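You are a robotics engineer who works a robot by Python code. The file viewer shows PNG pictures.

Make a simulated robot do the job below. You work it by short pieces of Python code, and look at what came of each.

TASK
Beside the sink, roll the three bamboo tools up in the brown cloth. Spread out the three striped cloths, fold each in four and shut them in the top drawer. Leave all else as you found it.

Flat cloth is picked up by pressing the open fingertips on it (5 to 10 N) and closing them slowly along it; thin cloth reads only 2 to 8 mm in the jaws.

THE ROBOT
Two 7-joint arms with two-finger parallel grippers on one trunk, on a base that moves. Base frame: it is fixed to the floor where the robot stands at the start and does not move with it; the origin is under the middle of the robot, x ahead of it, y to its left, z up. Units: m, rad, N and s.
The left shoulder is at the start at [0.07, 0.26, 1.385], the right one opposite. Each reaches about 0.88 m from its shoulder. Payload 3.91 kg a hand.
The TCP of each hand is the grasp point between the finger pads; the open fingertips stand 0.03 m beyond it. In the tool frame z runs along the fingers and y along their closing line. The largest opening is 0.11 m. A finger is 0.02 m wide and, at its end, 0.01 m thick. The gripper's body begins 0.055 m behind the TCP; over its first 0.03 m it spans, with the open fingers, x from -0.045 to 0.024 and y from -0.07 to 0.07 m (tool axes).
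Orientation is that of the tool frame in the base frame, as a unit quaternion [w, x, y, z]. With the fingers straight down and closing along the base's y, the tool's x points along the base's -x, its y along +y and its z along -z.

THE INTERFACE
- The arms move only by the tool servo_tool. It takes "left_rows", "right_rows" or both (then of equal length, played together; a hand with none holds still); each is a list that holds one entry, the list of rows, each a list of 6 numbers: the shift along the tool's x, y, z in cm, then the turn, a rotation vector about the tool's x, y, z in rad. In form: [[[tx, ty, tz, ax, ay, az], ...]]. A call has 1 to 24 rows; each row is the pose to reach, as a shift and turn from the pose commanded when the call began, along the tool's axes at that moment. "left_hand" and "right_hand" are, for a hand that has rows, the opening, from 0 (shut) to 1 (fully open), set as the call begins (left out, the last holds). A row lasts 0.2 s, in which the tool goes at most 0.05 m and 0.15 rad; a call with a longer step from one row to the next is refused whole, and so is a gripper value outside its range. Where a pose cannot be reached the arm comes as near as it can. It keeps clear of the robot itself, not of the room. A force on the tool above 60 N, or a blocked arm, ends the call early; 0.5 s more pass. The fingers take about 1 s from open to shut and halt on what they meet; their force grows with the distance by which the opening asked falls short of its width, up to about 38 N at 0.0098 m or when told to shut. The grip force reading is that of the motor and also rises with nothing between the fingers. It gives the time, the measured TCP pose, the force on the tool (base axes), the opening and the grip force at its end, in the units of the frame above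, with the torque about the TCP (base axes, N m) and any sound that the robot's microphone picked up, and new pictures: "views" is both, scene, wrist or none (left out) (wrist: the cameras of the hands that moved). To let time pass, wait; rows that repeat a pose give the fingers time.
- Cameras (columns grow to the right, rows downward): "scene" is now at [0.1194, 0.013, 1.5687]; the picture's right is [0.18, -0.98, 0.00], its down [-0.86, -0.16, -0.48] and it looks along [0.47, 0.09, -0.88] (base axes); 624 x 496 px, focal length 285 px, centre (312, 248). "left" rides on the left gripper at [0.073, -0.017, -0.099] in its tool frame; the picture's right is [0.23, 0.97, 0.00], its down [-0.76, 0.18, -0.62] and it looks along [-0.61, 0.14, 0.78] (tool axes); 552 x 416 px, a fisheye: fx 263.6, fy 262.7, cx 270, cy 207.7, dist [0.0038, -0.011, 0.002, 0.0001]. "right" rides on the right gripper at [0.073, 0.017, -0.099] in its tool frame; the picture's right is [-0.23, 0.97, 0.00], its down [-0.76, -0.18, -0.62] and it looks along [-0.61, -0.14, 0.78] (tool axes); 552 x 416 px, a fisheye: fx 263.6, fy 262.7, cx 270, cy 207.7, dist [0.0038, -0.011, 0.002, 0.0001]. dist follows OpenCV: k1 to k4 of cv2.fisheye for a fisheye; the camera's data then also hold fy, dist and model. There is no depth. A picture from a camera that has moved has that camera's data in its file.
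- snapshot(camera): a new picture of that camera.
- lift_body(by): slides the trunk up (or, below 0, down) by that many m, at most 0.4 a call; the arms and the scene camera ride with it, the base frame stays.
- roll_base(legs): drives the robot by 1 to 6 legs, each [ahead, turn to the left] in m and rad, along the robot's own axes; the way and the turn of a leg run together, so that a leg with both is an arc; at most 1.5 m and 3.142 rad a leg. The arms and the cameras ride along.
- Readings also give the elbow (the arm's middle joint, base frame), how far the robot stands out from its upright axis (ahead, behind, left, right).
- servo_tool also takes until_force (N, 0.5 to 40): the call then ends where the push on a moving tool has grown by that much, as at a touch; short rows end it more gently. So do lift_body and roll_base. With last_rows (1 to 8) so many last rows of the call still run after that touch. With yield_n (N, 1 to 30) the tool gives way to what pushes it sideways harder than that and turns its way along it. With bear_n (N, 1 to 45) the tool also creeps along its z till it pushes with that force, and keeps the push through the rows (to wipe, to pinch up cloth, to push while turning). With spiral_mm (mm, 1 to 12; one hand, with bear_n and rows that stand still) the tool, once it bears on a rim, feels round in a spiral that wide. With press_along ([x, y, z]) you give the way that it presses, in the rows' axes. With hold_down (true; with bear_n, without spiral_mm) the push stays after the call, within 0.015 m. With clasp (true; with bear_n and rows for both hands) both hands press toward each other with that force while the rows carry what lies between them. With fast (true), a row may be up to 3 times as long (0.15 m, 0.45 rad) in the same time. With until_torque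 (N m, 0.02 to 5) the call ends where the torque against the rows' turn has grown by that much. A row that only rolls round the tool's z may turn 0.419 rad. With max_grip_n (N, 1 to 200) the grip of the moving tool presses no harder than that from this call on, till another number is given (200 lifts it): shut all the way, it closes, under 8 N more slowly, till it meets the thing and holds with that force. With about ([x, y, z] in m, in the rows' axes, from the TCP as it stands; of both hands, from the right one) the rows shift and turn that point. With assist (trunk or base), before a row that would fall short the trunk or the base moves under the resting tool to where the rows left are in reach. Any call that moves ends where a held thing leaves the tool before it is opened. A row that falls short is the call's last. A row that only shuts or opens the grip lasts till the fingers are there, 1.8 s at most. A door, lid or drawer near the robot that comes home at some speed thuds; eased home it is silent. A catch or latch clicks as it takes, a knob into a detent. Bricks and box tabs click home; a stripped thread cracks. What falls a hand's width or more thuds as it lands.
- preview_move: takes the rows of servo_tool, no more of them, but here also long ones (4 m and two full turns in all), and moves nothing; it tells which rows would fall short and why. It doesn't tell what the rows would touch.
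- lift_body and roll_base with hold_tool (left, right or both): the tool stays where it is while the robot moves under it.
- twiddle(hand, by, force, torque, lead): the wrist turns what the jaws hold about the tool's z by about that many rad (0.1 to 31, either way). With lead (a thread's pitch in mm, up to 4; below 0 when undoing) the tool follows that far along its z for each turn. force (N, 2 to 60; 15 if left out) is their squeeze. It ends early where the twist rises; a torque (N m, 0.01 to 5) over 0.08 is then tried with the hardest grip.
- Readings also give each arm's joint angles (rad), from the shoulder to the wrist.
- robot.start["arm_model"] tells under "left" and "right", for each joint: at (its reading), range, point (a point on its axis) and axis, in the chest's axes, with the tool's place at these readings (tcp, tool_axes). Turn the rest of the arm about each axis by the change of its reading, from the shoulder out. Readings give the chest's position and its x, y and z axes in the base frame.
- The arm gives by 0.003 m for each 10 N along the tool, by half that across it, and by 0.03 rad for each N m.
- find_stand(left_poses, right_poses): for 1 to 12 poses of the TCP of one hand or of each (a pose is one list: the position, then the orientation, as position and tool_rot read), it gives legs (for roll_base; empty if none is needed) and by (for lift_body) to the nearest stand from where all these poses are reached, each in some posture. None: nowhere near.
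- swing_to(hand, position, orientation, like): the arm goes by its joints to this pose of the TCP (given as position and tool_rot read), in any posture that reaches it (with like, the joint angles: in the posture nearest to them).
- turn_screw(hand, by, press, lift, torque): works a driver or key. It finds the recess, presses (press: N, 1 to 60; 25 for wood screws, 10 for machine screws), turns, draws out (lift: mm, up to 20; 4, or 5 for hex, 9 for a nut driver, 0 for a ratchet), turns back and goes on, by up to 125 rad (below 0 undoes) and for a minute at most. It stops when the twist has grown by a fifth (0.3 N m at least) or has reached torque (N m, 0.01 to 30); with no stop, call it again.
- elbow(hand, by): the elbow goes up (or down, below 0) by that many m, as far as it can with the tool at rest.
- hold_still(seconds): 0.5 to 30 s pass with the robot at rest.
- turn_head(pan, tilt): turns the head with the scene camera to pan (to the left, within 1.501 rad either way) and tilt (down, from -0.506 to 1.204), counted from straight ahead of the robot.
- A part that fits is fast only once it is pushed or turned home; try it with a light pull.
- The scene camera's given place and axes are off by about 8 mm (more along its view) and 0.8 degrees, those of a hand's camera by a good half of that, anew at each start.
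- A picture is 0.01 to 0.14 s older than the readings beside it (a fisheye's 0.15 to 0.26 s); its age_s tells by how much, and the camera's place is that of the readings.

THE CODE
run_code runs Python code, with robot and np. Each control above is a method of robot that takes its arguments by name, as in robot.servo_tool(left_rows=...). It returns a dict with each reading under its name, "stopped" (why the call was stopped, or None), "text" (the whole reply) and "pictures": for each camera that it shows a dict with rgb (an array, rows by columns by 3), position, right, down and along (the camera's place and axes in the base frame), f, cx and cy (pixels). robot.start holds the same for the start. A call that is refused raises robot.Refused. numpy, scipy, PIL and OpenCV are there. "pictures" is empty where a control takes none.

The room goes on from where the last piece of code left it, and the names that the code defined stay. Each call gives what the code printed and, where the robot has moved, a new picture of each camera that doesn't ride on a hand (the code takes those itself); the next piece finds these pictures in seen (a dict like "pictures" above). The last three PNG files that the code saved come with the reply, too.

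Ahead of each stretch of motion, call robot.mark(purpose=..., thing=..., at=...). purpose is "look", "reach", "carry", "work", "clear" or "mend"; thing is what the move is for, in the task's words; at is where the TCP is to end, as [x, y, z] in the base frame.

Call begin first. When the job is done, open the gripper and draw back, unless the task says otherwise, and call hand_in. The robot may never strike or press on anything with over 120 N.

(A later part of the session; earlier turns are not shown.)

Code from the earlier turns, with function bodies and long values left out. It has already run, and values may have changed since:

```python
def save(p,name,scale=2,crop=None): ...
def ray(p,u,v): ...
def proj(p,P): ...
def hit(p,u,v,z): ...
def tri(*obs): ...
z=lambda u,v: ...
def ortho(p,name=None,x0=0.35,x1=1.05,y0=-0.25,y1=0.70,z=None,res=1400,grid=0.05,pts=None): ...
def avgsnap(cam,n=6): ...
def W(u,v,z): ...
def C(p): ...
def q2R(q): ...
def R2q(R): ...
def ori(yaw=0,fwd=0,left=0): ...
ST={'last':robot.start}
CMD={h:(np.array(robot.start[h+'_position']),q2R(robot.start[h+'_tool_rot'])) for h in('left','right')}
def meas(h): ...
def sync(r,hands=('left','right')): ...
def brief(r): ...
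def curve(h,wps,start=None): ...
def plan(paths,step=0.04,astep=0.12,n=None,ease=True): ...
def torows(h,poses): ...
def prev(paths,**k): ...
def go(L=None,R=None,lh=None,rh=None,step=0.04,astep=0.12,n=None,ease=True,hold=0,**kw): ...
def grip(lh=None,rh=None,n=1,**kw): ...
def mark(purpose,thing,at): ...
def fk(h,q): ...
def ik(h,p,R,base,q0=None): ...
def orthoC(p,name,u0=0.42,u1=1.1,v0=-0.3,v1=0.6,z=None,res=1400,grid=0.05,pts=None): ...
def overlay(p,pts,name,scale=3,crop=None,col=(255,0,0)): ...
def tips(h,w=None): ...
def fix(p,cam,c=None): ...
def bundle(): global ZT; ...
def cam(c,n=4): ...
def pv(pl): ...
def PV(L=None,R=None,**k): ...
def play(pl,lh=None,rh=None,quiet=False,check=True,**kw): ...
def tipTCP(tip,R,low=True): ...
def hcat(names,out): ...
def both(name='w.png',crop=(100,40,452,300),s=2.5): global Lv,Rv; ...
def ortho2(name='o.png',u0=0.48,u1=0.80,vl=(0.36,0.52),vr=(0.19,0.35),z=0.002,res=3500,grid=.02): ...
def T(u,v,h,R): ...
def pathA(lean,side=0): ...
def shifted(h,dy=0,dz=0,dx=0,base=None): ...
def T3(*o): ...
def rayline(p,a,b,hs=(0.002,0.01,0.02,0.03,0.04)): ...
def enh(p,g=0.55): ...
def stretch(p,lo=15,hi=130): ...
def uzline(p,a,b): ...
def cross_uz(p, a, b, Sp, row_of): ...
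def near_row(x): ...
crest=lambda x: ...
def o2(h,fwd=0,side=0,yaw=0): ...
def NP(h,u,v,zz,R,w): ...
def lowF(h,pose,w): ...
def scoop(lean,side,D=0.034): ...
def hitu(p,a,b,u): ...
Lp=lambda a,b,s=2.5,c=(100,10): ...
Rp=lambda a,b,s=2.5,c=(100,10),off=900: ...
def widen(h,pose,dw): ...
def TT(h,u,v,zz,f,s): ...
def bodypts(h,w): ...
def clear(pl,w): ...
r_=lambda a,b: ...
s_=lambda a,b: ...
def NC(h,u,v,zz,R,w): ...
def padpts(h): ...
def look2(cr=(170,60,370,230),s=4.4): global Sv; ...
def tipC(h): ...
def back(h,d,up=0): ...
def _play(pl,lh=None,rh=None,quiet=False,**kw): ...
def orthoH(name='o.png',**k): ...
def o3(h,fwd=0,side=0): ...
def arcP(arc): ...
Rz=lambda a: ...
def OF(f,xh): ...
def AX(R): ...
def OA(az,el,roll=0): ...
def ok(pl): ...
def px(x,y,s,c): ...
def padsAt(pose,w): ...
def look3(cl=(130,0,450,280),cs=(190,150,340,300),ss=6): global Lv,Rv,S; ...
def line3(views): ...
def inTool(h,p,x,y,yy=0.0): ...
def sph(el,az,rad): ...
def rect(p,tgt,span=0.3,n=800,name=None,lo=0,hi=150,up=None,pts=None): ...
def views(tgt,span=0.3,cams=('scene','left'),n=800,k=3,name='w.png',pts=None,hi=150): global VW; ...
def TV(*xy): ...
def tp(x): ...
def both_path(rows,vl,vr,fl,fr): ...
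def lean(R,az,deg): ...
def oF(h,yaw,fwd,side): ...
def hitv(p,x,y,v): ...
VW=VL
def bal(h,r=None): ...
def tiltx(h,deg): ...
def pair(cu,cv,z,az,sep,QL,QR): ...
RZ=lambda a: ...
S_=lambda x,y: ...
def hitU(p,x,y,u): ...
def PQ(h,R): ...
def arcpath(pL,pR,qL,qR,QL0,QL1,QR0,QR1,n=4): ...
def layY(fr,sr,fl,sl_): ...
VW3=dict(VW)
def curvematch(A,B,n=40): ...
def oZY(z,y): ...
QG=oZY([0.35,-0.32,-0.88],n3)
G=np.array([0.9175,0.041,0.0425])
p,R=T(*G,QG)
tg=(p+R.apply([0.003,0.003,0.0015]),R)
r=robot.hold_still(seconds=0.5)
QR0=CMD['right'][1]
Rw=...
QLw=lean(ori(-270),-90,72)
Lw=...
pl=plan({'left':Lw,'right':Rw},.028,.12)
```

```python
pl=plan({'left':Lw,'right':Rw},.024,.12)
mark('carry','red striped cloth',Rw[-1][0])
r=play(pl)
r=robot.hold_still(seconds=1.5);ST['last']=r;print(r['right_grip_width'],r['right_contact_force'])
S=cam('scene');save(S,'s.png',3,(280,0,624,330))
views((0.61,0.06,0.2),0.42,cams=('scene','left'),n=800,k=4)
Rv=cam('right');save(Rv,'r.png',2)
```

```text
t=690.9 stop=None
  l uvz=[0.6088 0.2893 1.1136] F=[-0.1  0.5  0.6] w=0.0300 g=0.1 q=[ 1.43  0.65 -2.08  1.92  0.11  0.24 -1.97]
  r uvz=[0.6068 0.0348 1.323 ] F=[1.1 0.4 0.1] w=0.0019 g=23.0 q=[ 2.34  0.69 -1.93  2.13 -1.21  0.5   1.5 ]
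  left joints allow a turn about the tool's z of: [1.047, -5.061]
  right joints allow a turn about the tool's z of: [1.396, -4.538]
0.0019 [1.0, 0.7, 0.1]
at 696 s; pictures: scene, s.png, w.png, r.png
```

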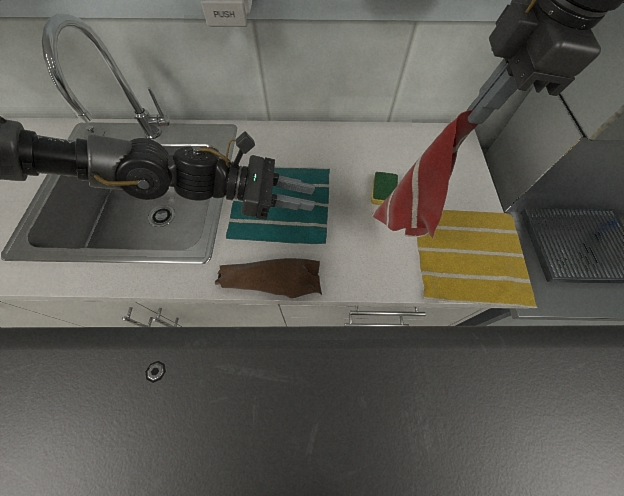

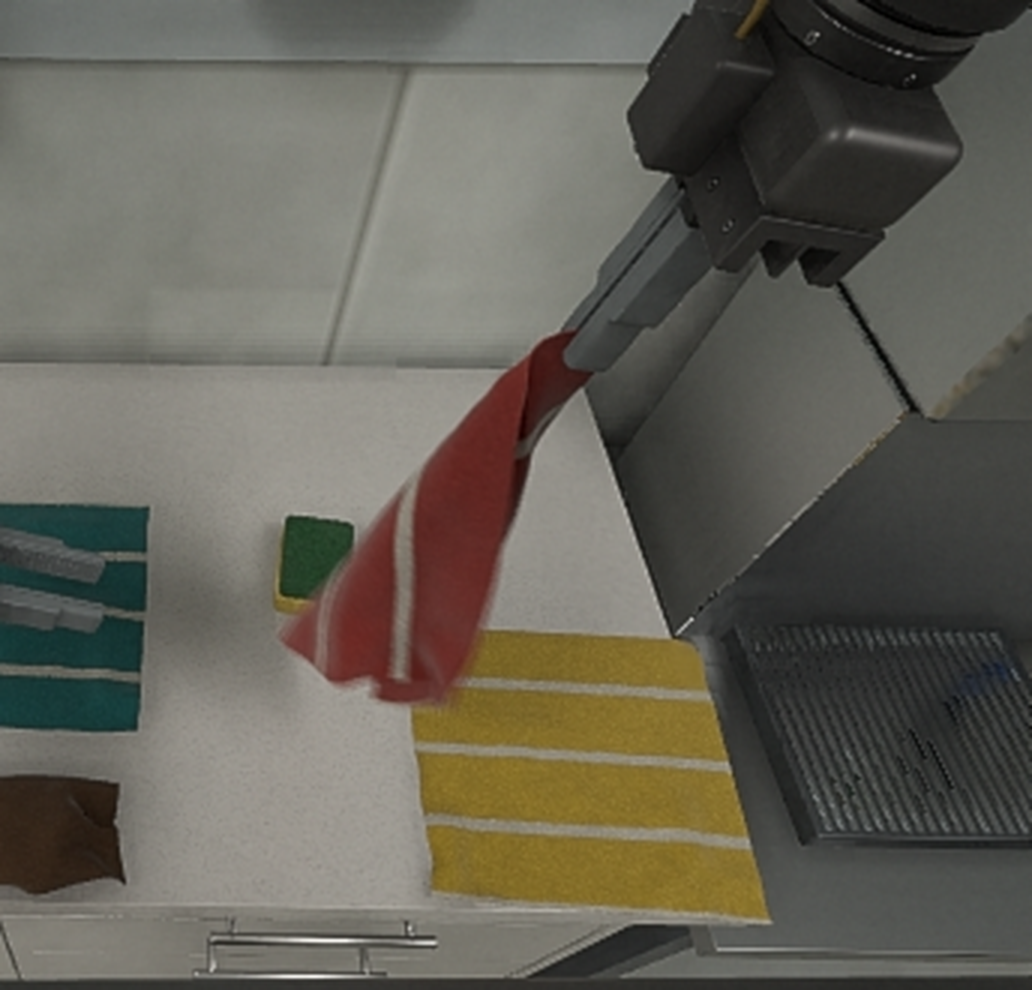

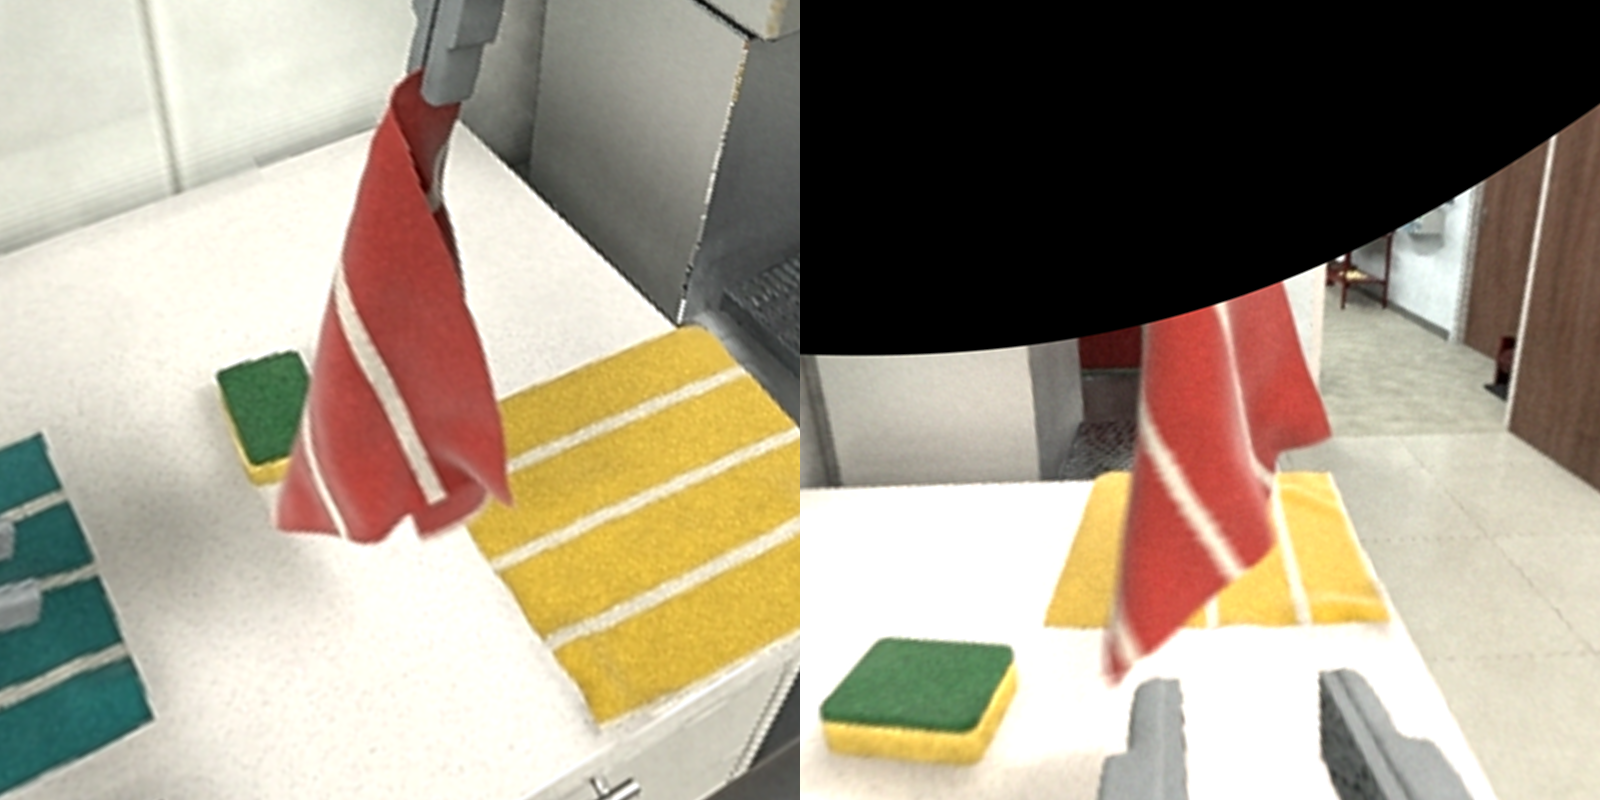

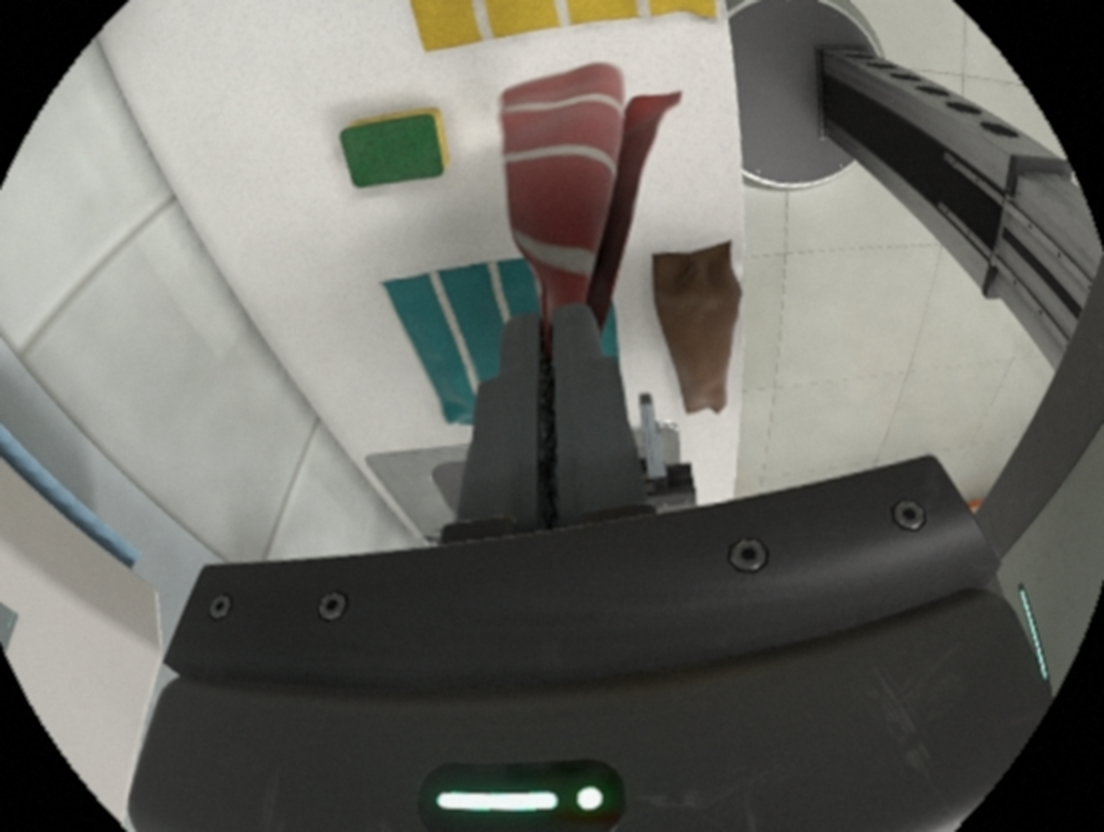

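```python
print(TV((512,503),(1332,437)))
print('stripe end',TV((435,498),(1268,490)))
print('hem',TV((490,380),(1305,360)),TV((462,290),(1282,285)))
x=TV((512,503),(1332,437))[0]
views(x+[0.01,0.01,0.01],0.16,cams=('scene','left'),n=800,k=2)
```

```text
(array([0.5358, 0.0366, 0.1718]), [0.0053, 0.0053])
stripe end (array([0.5745, 0.0586, 0.1485]), [0.0035, 0.0035])
hem (array([0.5614, 0.0365, 0.2262]), [0.0153, 0.0153]) (array([0.5787, 0.0419, 0.2708]), [0.0184, 0.0184])
at 696 s; pictures: w.png
```

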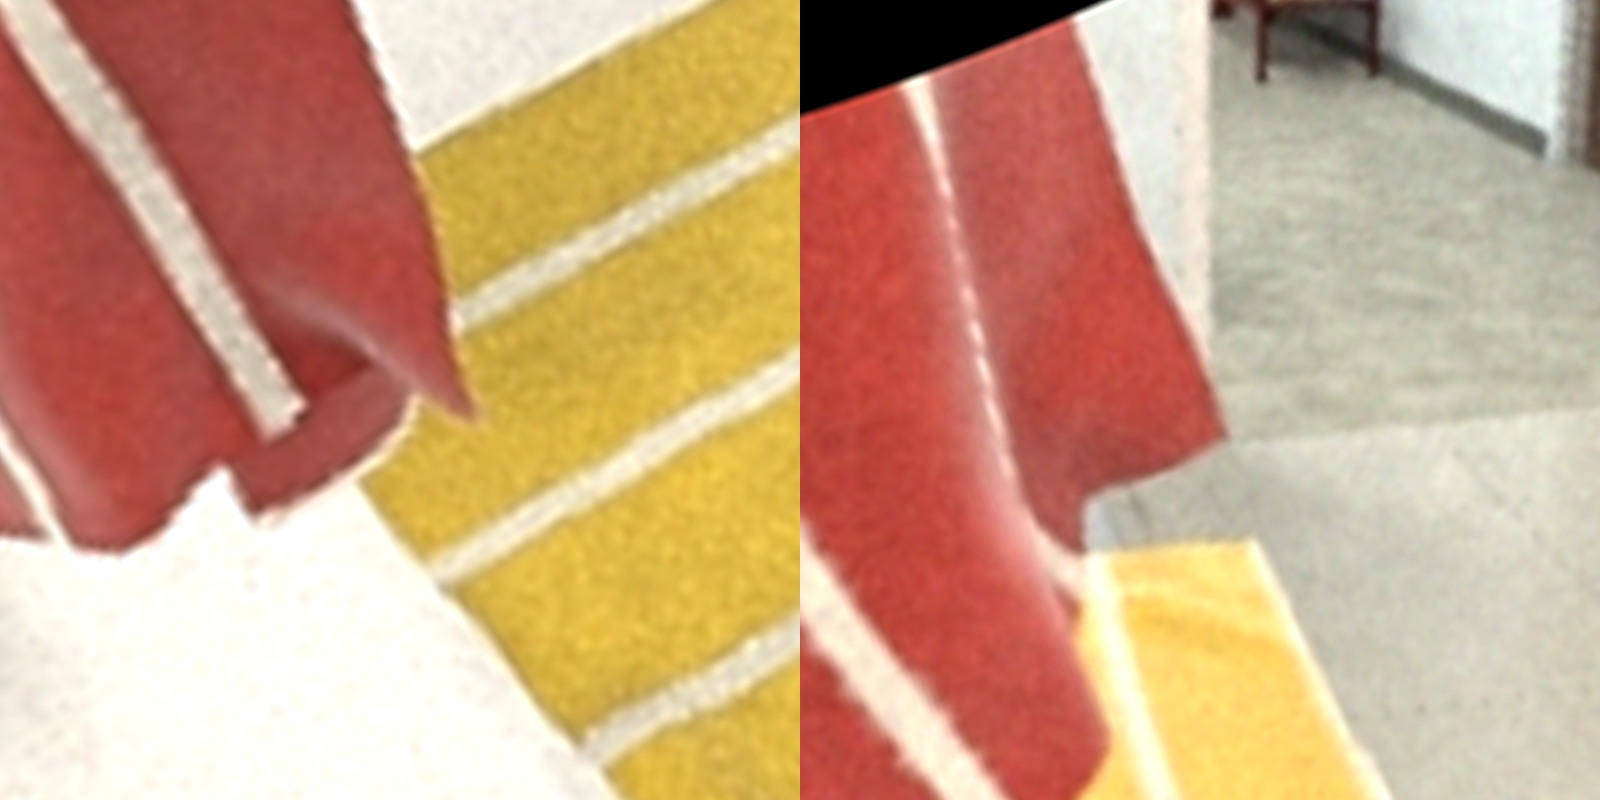

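```python
print(TV((478,422),(1227,437)))
Q=RZ(-78)*CMD['right'][1]
QLg=lean(ori(-270),-90,80)
Rw=[T(.612,.04,.38,Q)];Lw=[T(.59,.19,.19,QLg)]
pl=plan({'left':Lw,'right':Rw},.024,.11);print(len(pl['right']),pv(pl)['text'][:300])
mark('work','red striped cloth',Rw[-1][0])
r=play(pl)
r=robot.hold_still(seconds=2);ST['last']=r;print(r['right_grip_width'])
views((0.595,0.105,0.175),0.18,cams=('scene','left'),n=800,k=3)
```

```text
(array([0.5378, 0.0326, 0.1688]), [0.0017, 0.0017])
14 every row is in reach
t=700.2 stop=None
  l uvz=[0.5906 0.2193 1.105 ] F=[0.3 0.5 0.2] w=0.0300 g=0.0 q=[ 1.28  0.51 -2.01  1.87  0.22  0.18 -2.02]
  r uvz=[0.607  0.0421 1.319 ] F=[1.3 0.3 0.1] w=0.0019 g=23.3 q=[ 2.39  0.52 -1.98  2.17 -1.27  0.43  2.96]
  left joints allow a turn about the tool's z of: [1.047, -5.236]
  right joints allow a turn about the tool's z of: [0.0, -5.934]
0.0019
at 702 s; pictures: scene, w.png
```

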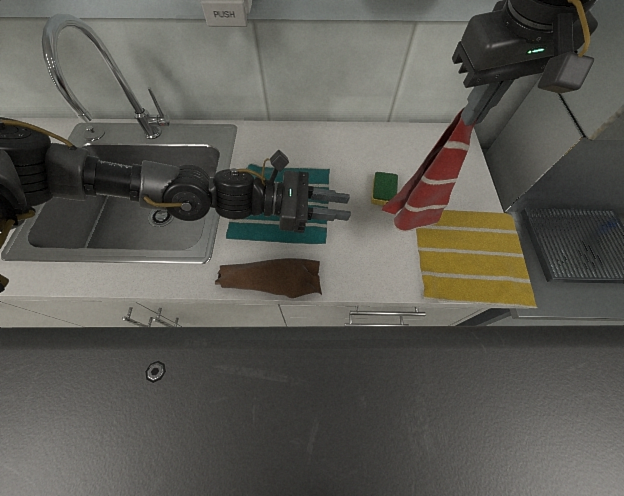

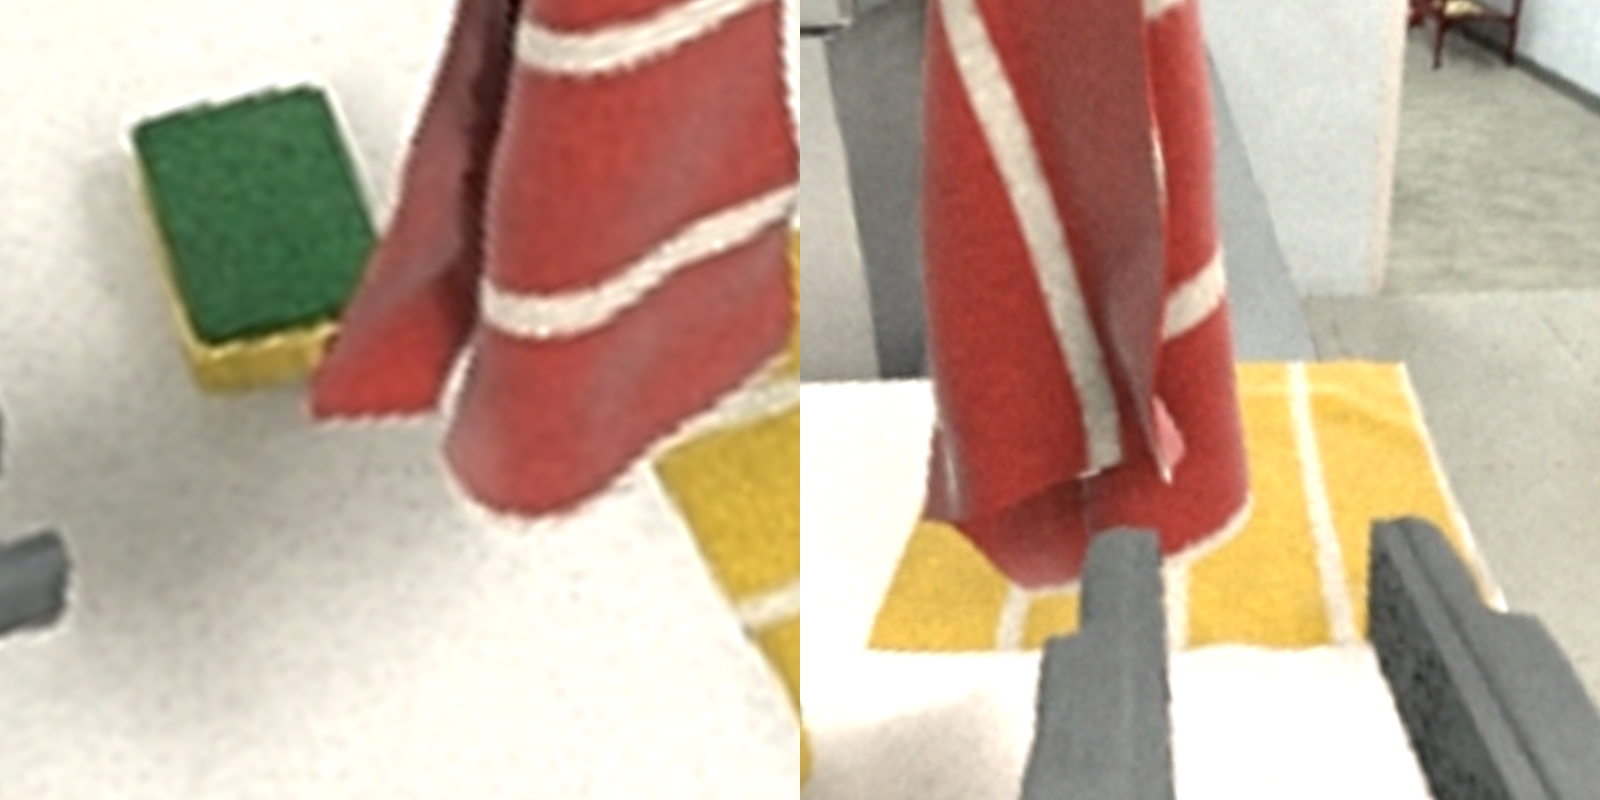

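```python
print(TV((310,415),(1168,482)))
curvematch([(350,300),(395,200)],[(1168,482),(1152,400),(1160,320),(1160,200),(1148,100)])
curvematch([(440,412)],[(1168,482),(1185,452),(1160,400)])
```

```text
(array([0.604 , 0.1235, 0.1666]), [0.0014, 0.0014])
(350, 300) [1160.  287.] (array([0.6035, 0.1131, 0.2056]), [0.0003, 0.0003])
(395, 200) [1154.  149.] (array([0.6042, 0.1019, 0.2312]), [0.0002, 0.0002])
(440, 412) [1178.  438.] (array([0.5995, 0.0927, 0.1581]), [0.0001, 0.0001])
at 702 s; pictures: none, as the robot has not moved
```

```python
ws=[T(0.602,0.145,0.179,QLg),T(0.6025,0.104,0.1725,QLg)]
pl=plan({'left':ws},0.018,0.1)
mark('reach','red striped cloth',ws[-1][0])
r=play(pl,lh=0.026)
views((0.603,0.11,0.17),0.10,cams=('scene','left'),n=700,k=3)
```

```text
t=704.3 stop=None
  l uvz=[0.6031 0.1337 1.0871] F=[-0.1  0.6  0.3] w=0.0258 g=0.1 q=[ 1.23  0.28 -1.98  1.68  0.22  0.13 -1.98]
  r uvz=[0.6067 0.0422 1.319 ] F=[1.2 0.3 0.2] w=0.0019 g=23.3 q=[ 2.39  0.52 -1.98  2.17 -1.27  0.43  2.96]
  left joints allow a turn about the tool's z of: [1.222, -5.585]
at 705 s; pictures: scene, w.png
```

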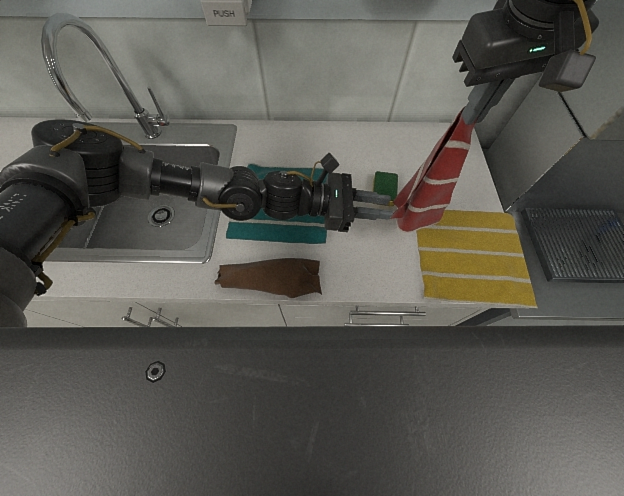

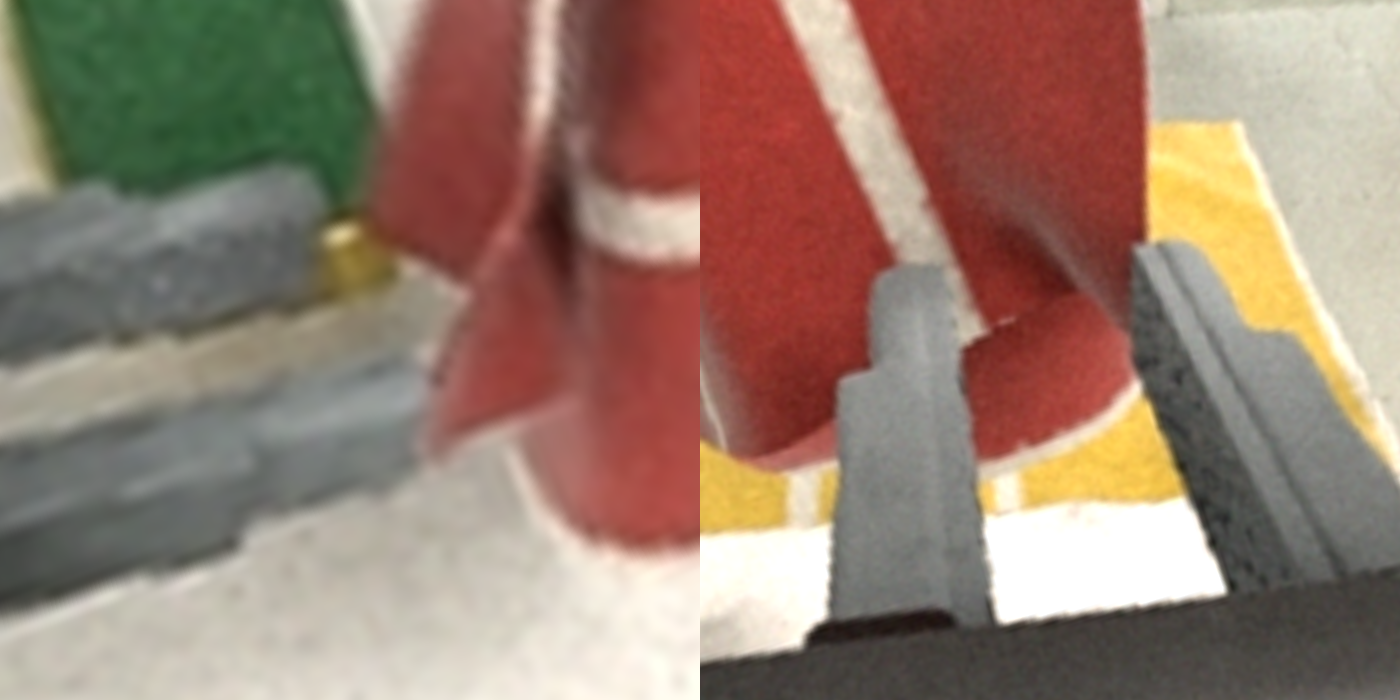

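```python
mark('mend','red striped cloth',T(0.595,0.145,0.1725,QLg)[0])
r=go(L=[T(0.595,0.145,0.175,QLg)],step=.015,lh=.04)
r=robot.hold_still(seconds=2);ST['last']=r
views((0.595,0.11,0.17),0.12,cams=('scene','left'),n=700,k=1,name='w.png');VWa=dict(VW)
import time;time.sleep(0.3)
views((0.595,0.11,0.17),0.12,cams=('scene','left'),n=700,k=1,name='w2.png')
```

```text
t=706.4 stop=None
  l uvz=[0.5955 0.1741 1.0903] F=[0.2 0.8 0.4] w=0.0399 g=0.0 q=[ 1.24  0.39 -1.99  1.78  0.22  0.15 -2.01]
  r uvz=[0.6068 0.0417 1.3189] F=[1.  0.2 0.2] w=0.0019 g=23.6 q=[ 2.39  0.52 -1.98  2.17 -1.27  0.43  2.96]
  left joints allow a turn about the tool's z of: [1.222, -5.411]
at 709 s; pictures: scene, w.png, w2.png
```

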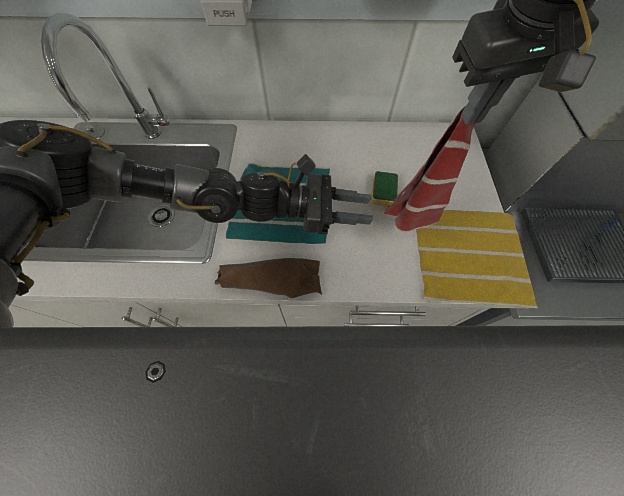

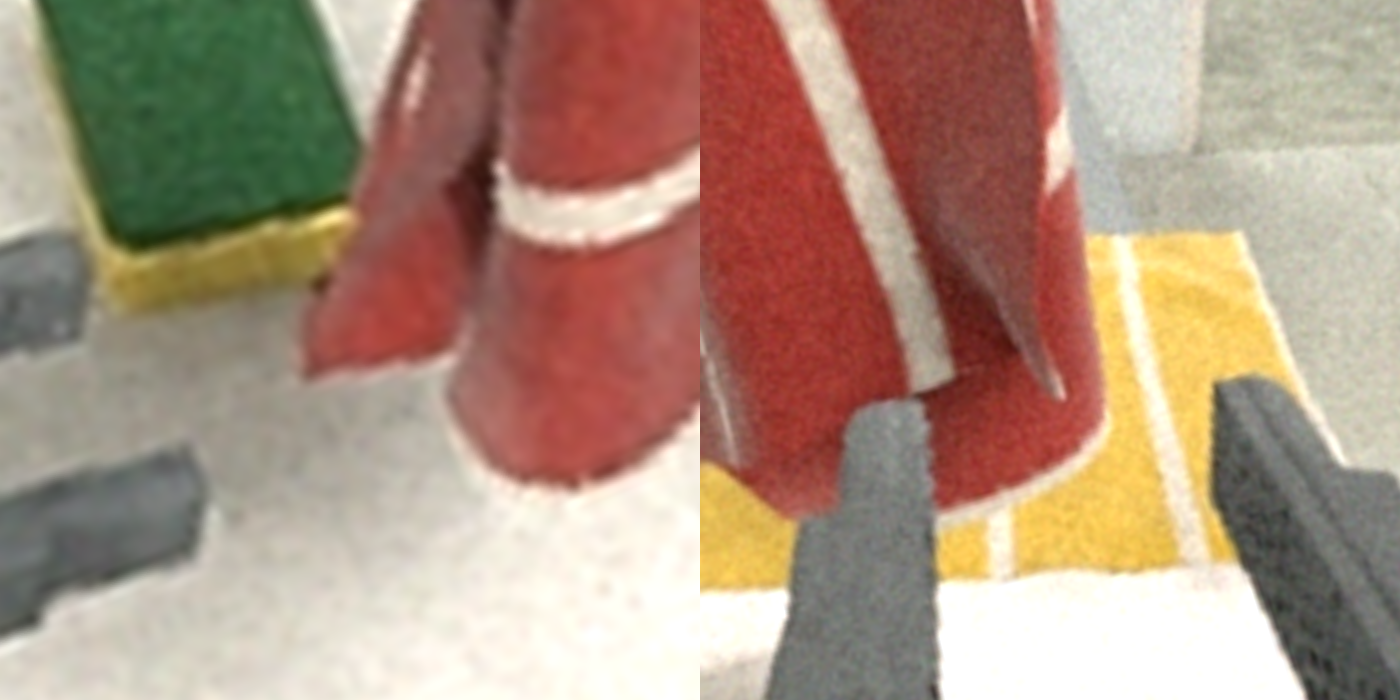

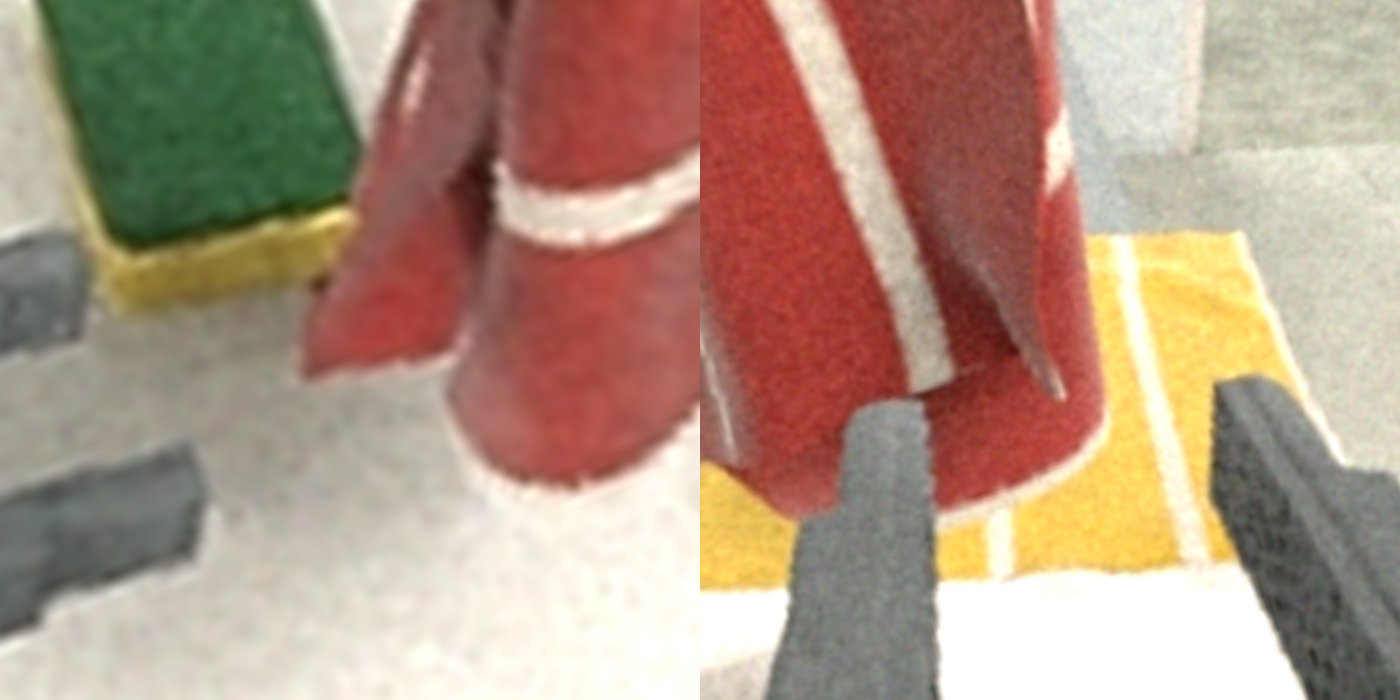

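```python
x,e=TV((303,380),(1062,400));print(x,e)
ws=[T(x[0]+.001,x[1]-.02,x[2]+.006,QLg)]
pl=plan({'left':ws},0.01,0.1)
mark('reach','red striped cloth',ws[-1][0])
r=play(pl)
views((0.597,0.11,0.17),0.10,cams=('scene','left'),n=700,k=3)
```

```text
[0.5945 0.1192 0.1664] [0.0005, 0.0005]
t=710.0 stop=None
  l uvz=[0.5955 0.1287 1.087 ] F=[-0.2  0.5  0.4] w=0.0399 g=0.0 q=[ 1.23  0.27 -1.98  1.7   0.23  0.11 -1.99]
  r uvz=[0.6068 0.0416 1.3187] F=[1.2 0.3 0.2] w=0.0019 g=23.7 q=[ 2.39  0.52 -1.98  2.17 -1.27  0.43  2.96]
  left joints allow a turn about the tool's z of: [1.222, -5.585]
at 710 s; pictures: scene, w.png
```

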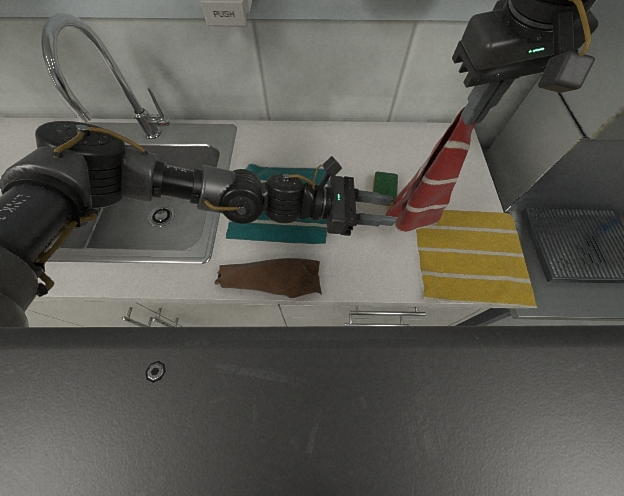

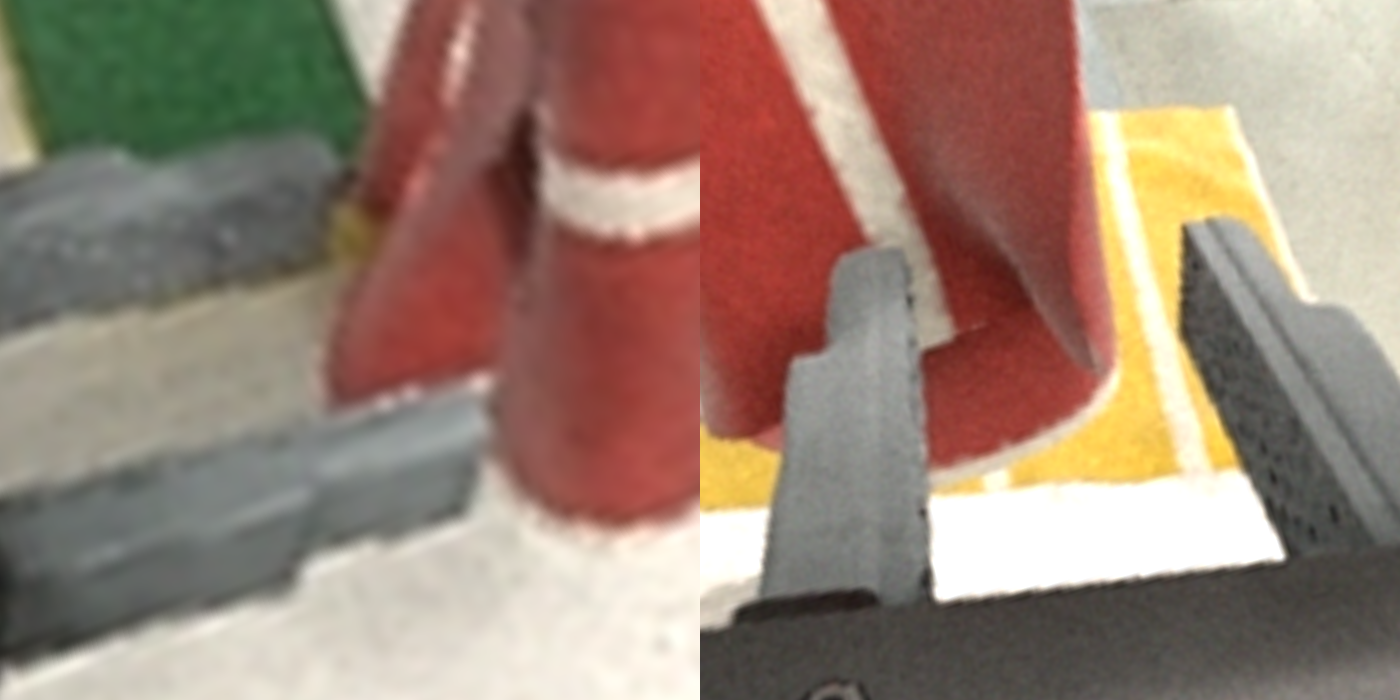

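```python
r=grip(lh=0,n=4,max_grip_n=25,check=False)
r=robot.hold_still(seconds=0.5);ST['last']=r
print(r['left_grip_width'],r['right_grip_width'],r['left_contact_force'],r['right_contact_force'])
pR=tipC('right');pL=tipC('left');print(pL,pR,np.linalg.norm(pL-pR))
views((0.597,0.11,0.17),0.10,cams=('scene','left'),n=700,k=3)
QL1=lean(ori(-262),-90,24); QR1=o2('right',0,28,0)
L,R=arcpath(pL,pR,np.array([0.62,0.208,0.285]),np.array([0.62,-0.012,0.285]),CMD['left'][1],QL1,CMD['right'][1],QR1)
for a,b in zip(L,R):print(tp(a).round(3),tp(b).round(3))
pl=plan({'left':L,'right':R},0.022,0.09)
print(len(pl['left']),pv(pl)['text'])
```

```text
t=712.4 stop=None
  l uvz=[0.5964 0.1293 1.0875] F=[-0.1  0.4  0.4] w=0.0019 g=22.9 q=[ 1.23  0.27 -1.98  1.7   0.22  0.11 -1.99]
  r uvz=[0.6067 0.0419 1.3189] F=[1.  0.3 0.4] w=0.0019 g=24.2 q=[ 2.39  0.52 -1.98  2.17 -1.27  0.43  2.96]
  left joints allow a turn about the tool's z of: [1.222, -5.585]
0.0019 0.0019 [0.2, 0.4, 0.7] [1.2, 0.5, 0.1]
[0.5955 0.0992 0.1724] [0.612 0.04  0.38 ] 0.216505542654224
[0.601 0.138 0.189] [0.615 0.015 0.368]
[0.607 0.171 0.215] [ 0.617 -0.003  0.346]
[0.613 0.195 0.248] [ 0.619 -0.013  0.318]
[0.62  0.208 0.285] [ 0.62  -0.012  0.285]
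17 every row is in reach
at 713 s; pictures: scene, w.png
```

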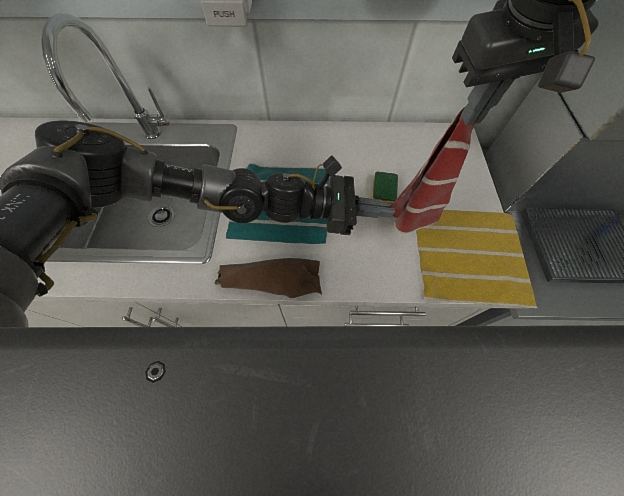

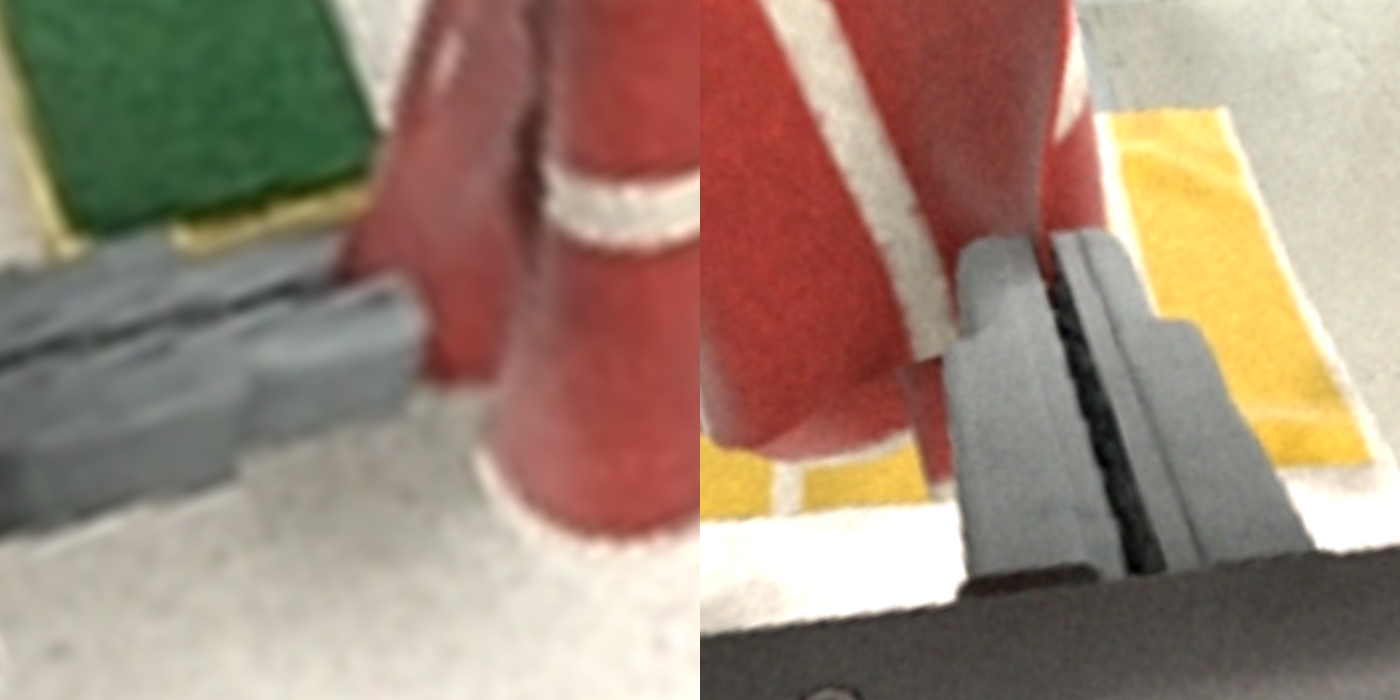

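```python
mark('work','spread out the red striped cloth',L[-1][0])
r=play(pl)
r=robot.hold_still(seconds=0.8);ST['last']=r
print(r['left_grip_width'],r['right_grip_width'],r['left_contact_force'],r['right_contact_force'])
S=cam('scene',2);save(S,'s.png',3,(250,40,600,330))
both(crop=(0,0,552,416),s=1.6)
```

```text
t=716.9 stop=None
  l uvz=[0.6201 0.22   1.2219] F=[0.2 0.2 0.1] w=0.0019 g=23.0 q=[ 2.06  0.14 -1.99  1.86 -0.67  0.29 -1.18]
  r uvz=[ 0.62   -0.026   1.2212] F=[1.2 0.2 0.3] w=0.0019 g=23.8 q=[ 2.14  1.01 -2.11  2.05 -0.93  0.46  1.17]
  left joints allow a turn about the tool's z of: [1.92, -4.363]
  right joints allow a turn about the tool's z of: [1.745, -4.189]
0.0019 0.0019 [-0.1, 0.5, 0.2] [1.2, 0.5, 0.3]
at 718 s; pictures: scene, s.png, w.png
```

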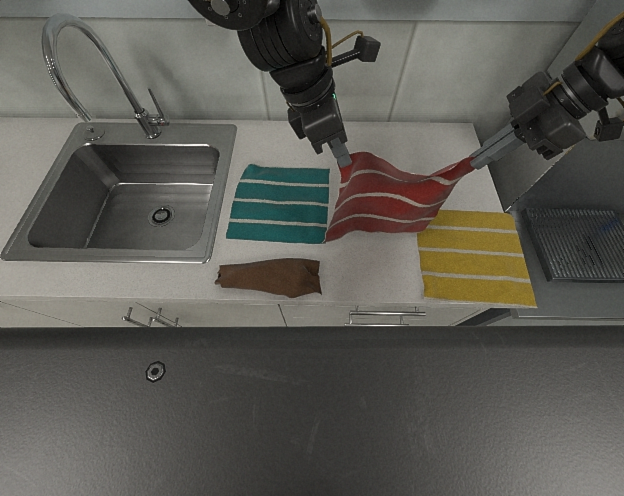

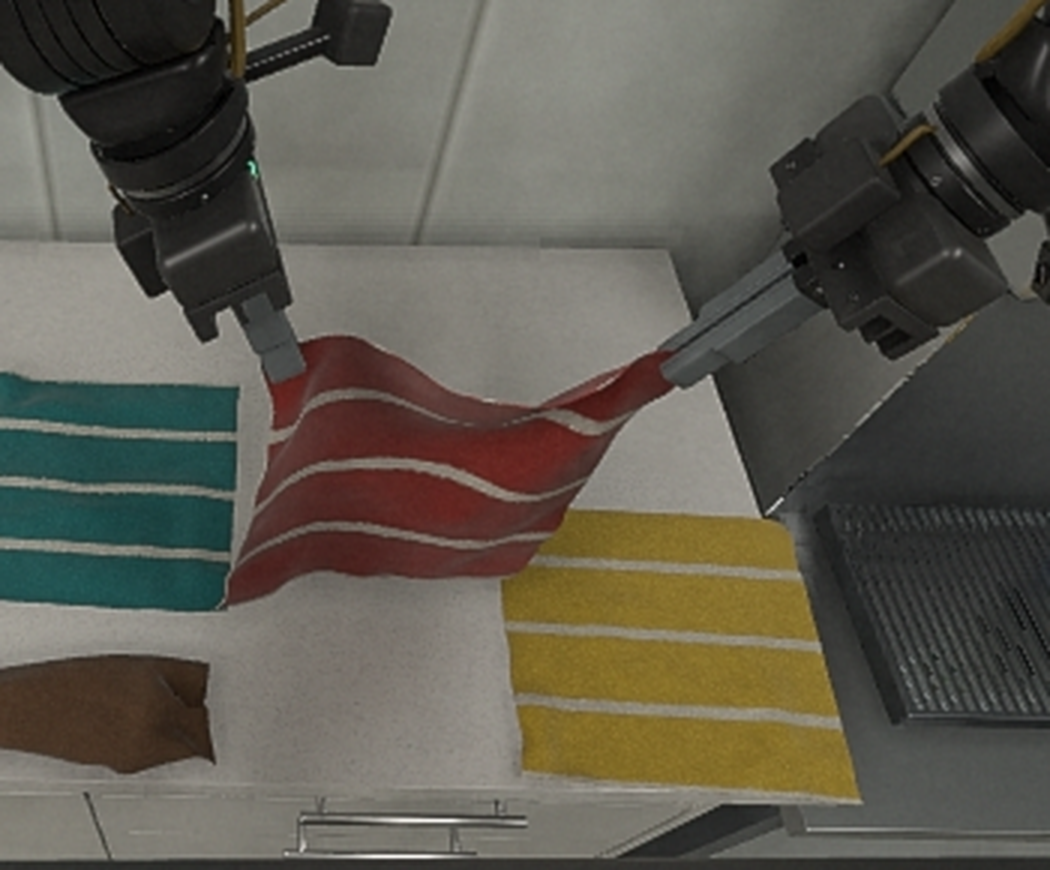

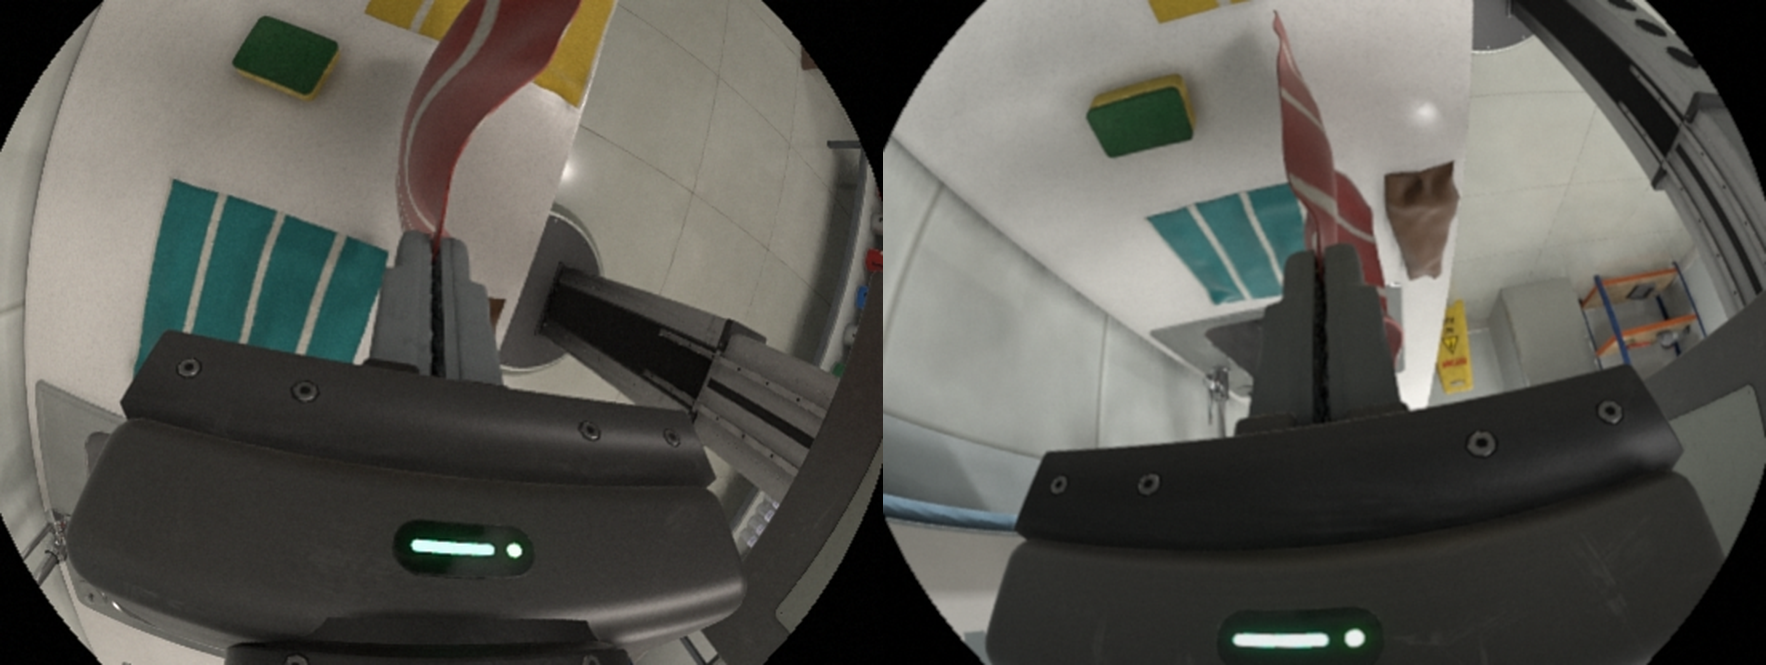

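```python
QL1=lean(ori(-270),-90,20);QR1=o2('right',0,30,0)
r=go(L=[T(.62,.215,.28,QL1)],R=[T(.62,-.024,.28,QR1)],step=.004,astep=.04)
r=robot.hold_still(seconds=0.8);ST['last']=r
print(r['left_grip_width'],r['right_grip_width'],r['left_contact_force'],r['right_contact_force'])
S=cam('scene',2);save(S,'s.png',3,(250,40,600,330))
both(crop=(0,0,552,416),s=1.6)
```

```text
t=719.4 stop=None
  l uvz=[0.6203 0.2248 1.218 ] F=[0.4 0.4 0.3] w=0.0019 g=22.5 q=[ 2.09  0.1  -2.02  1.84 -0.69  0.32 -1.31]
  r uvz=[ 0.62   -0.0385  1.2159] F=[1.3 0.4 0.2] w=0.0019 g=23.9 q=[ 2.13  1.05 -2.12  2.03 -0.93  0.48  1.12]
  left joints allow a turn about the tool's z of: [1.92, -4.538]
  right joints allow a turn about the tool's z of: [1.92, -4.189]
0.0019 0.0019 [0.3, 0.4, 0.2] [1.1, 0.6, 0.2]
at 721 s; pictures: scene, s.png, w.png
```

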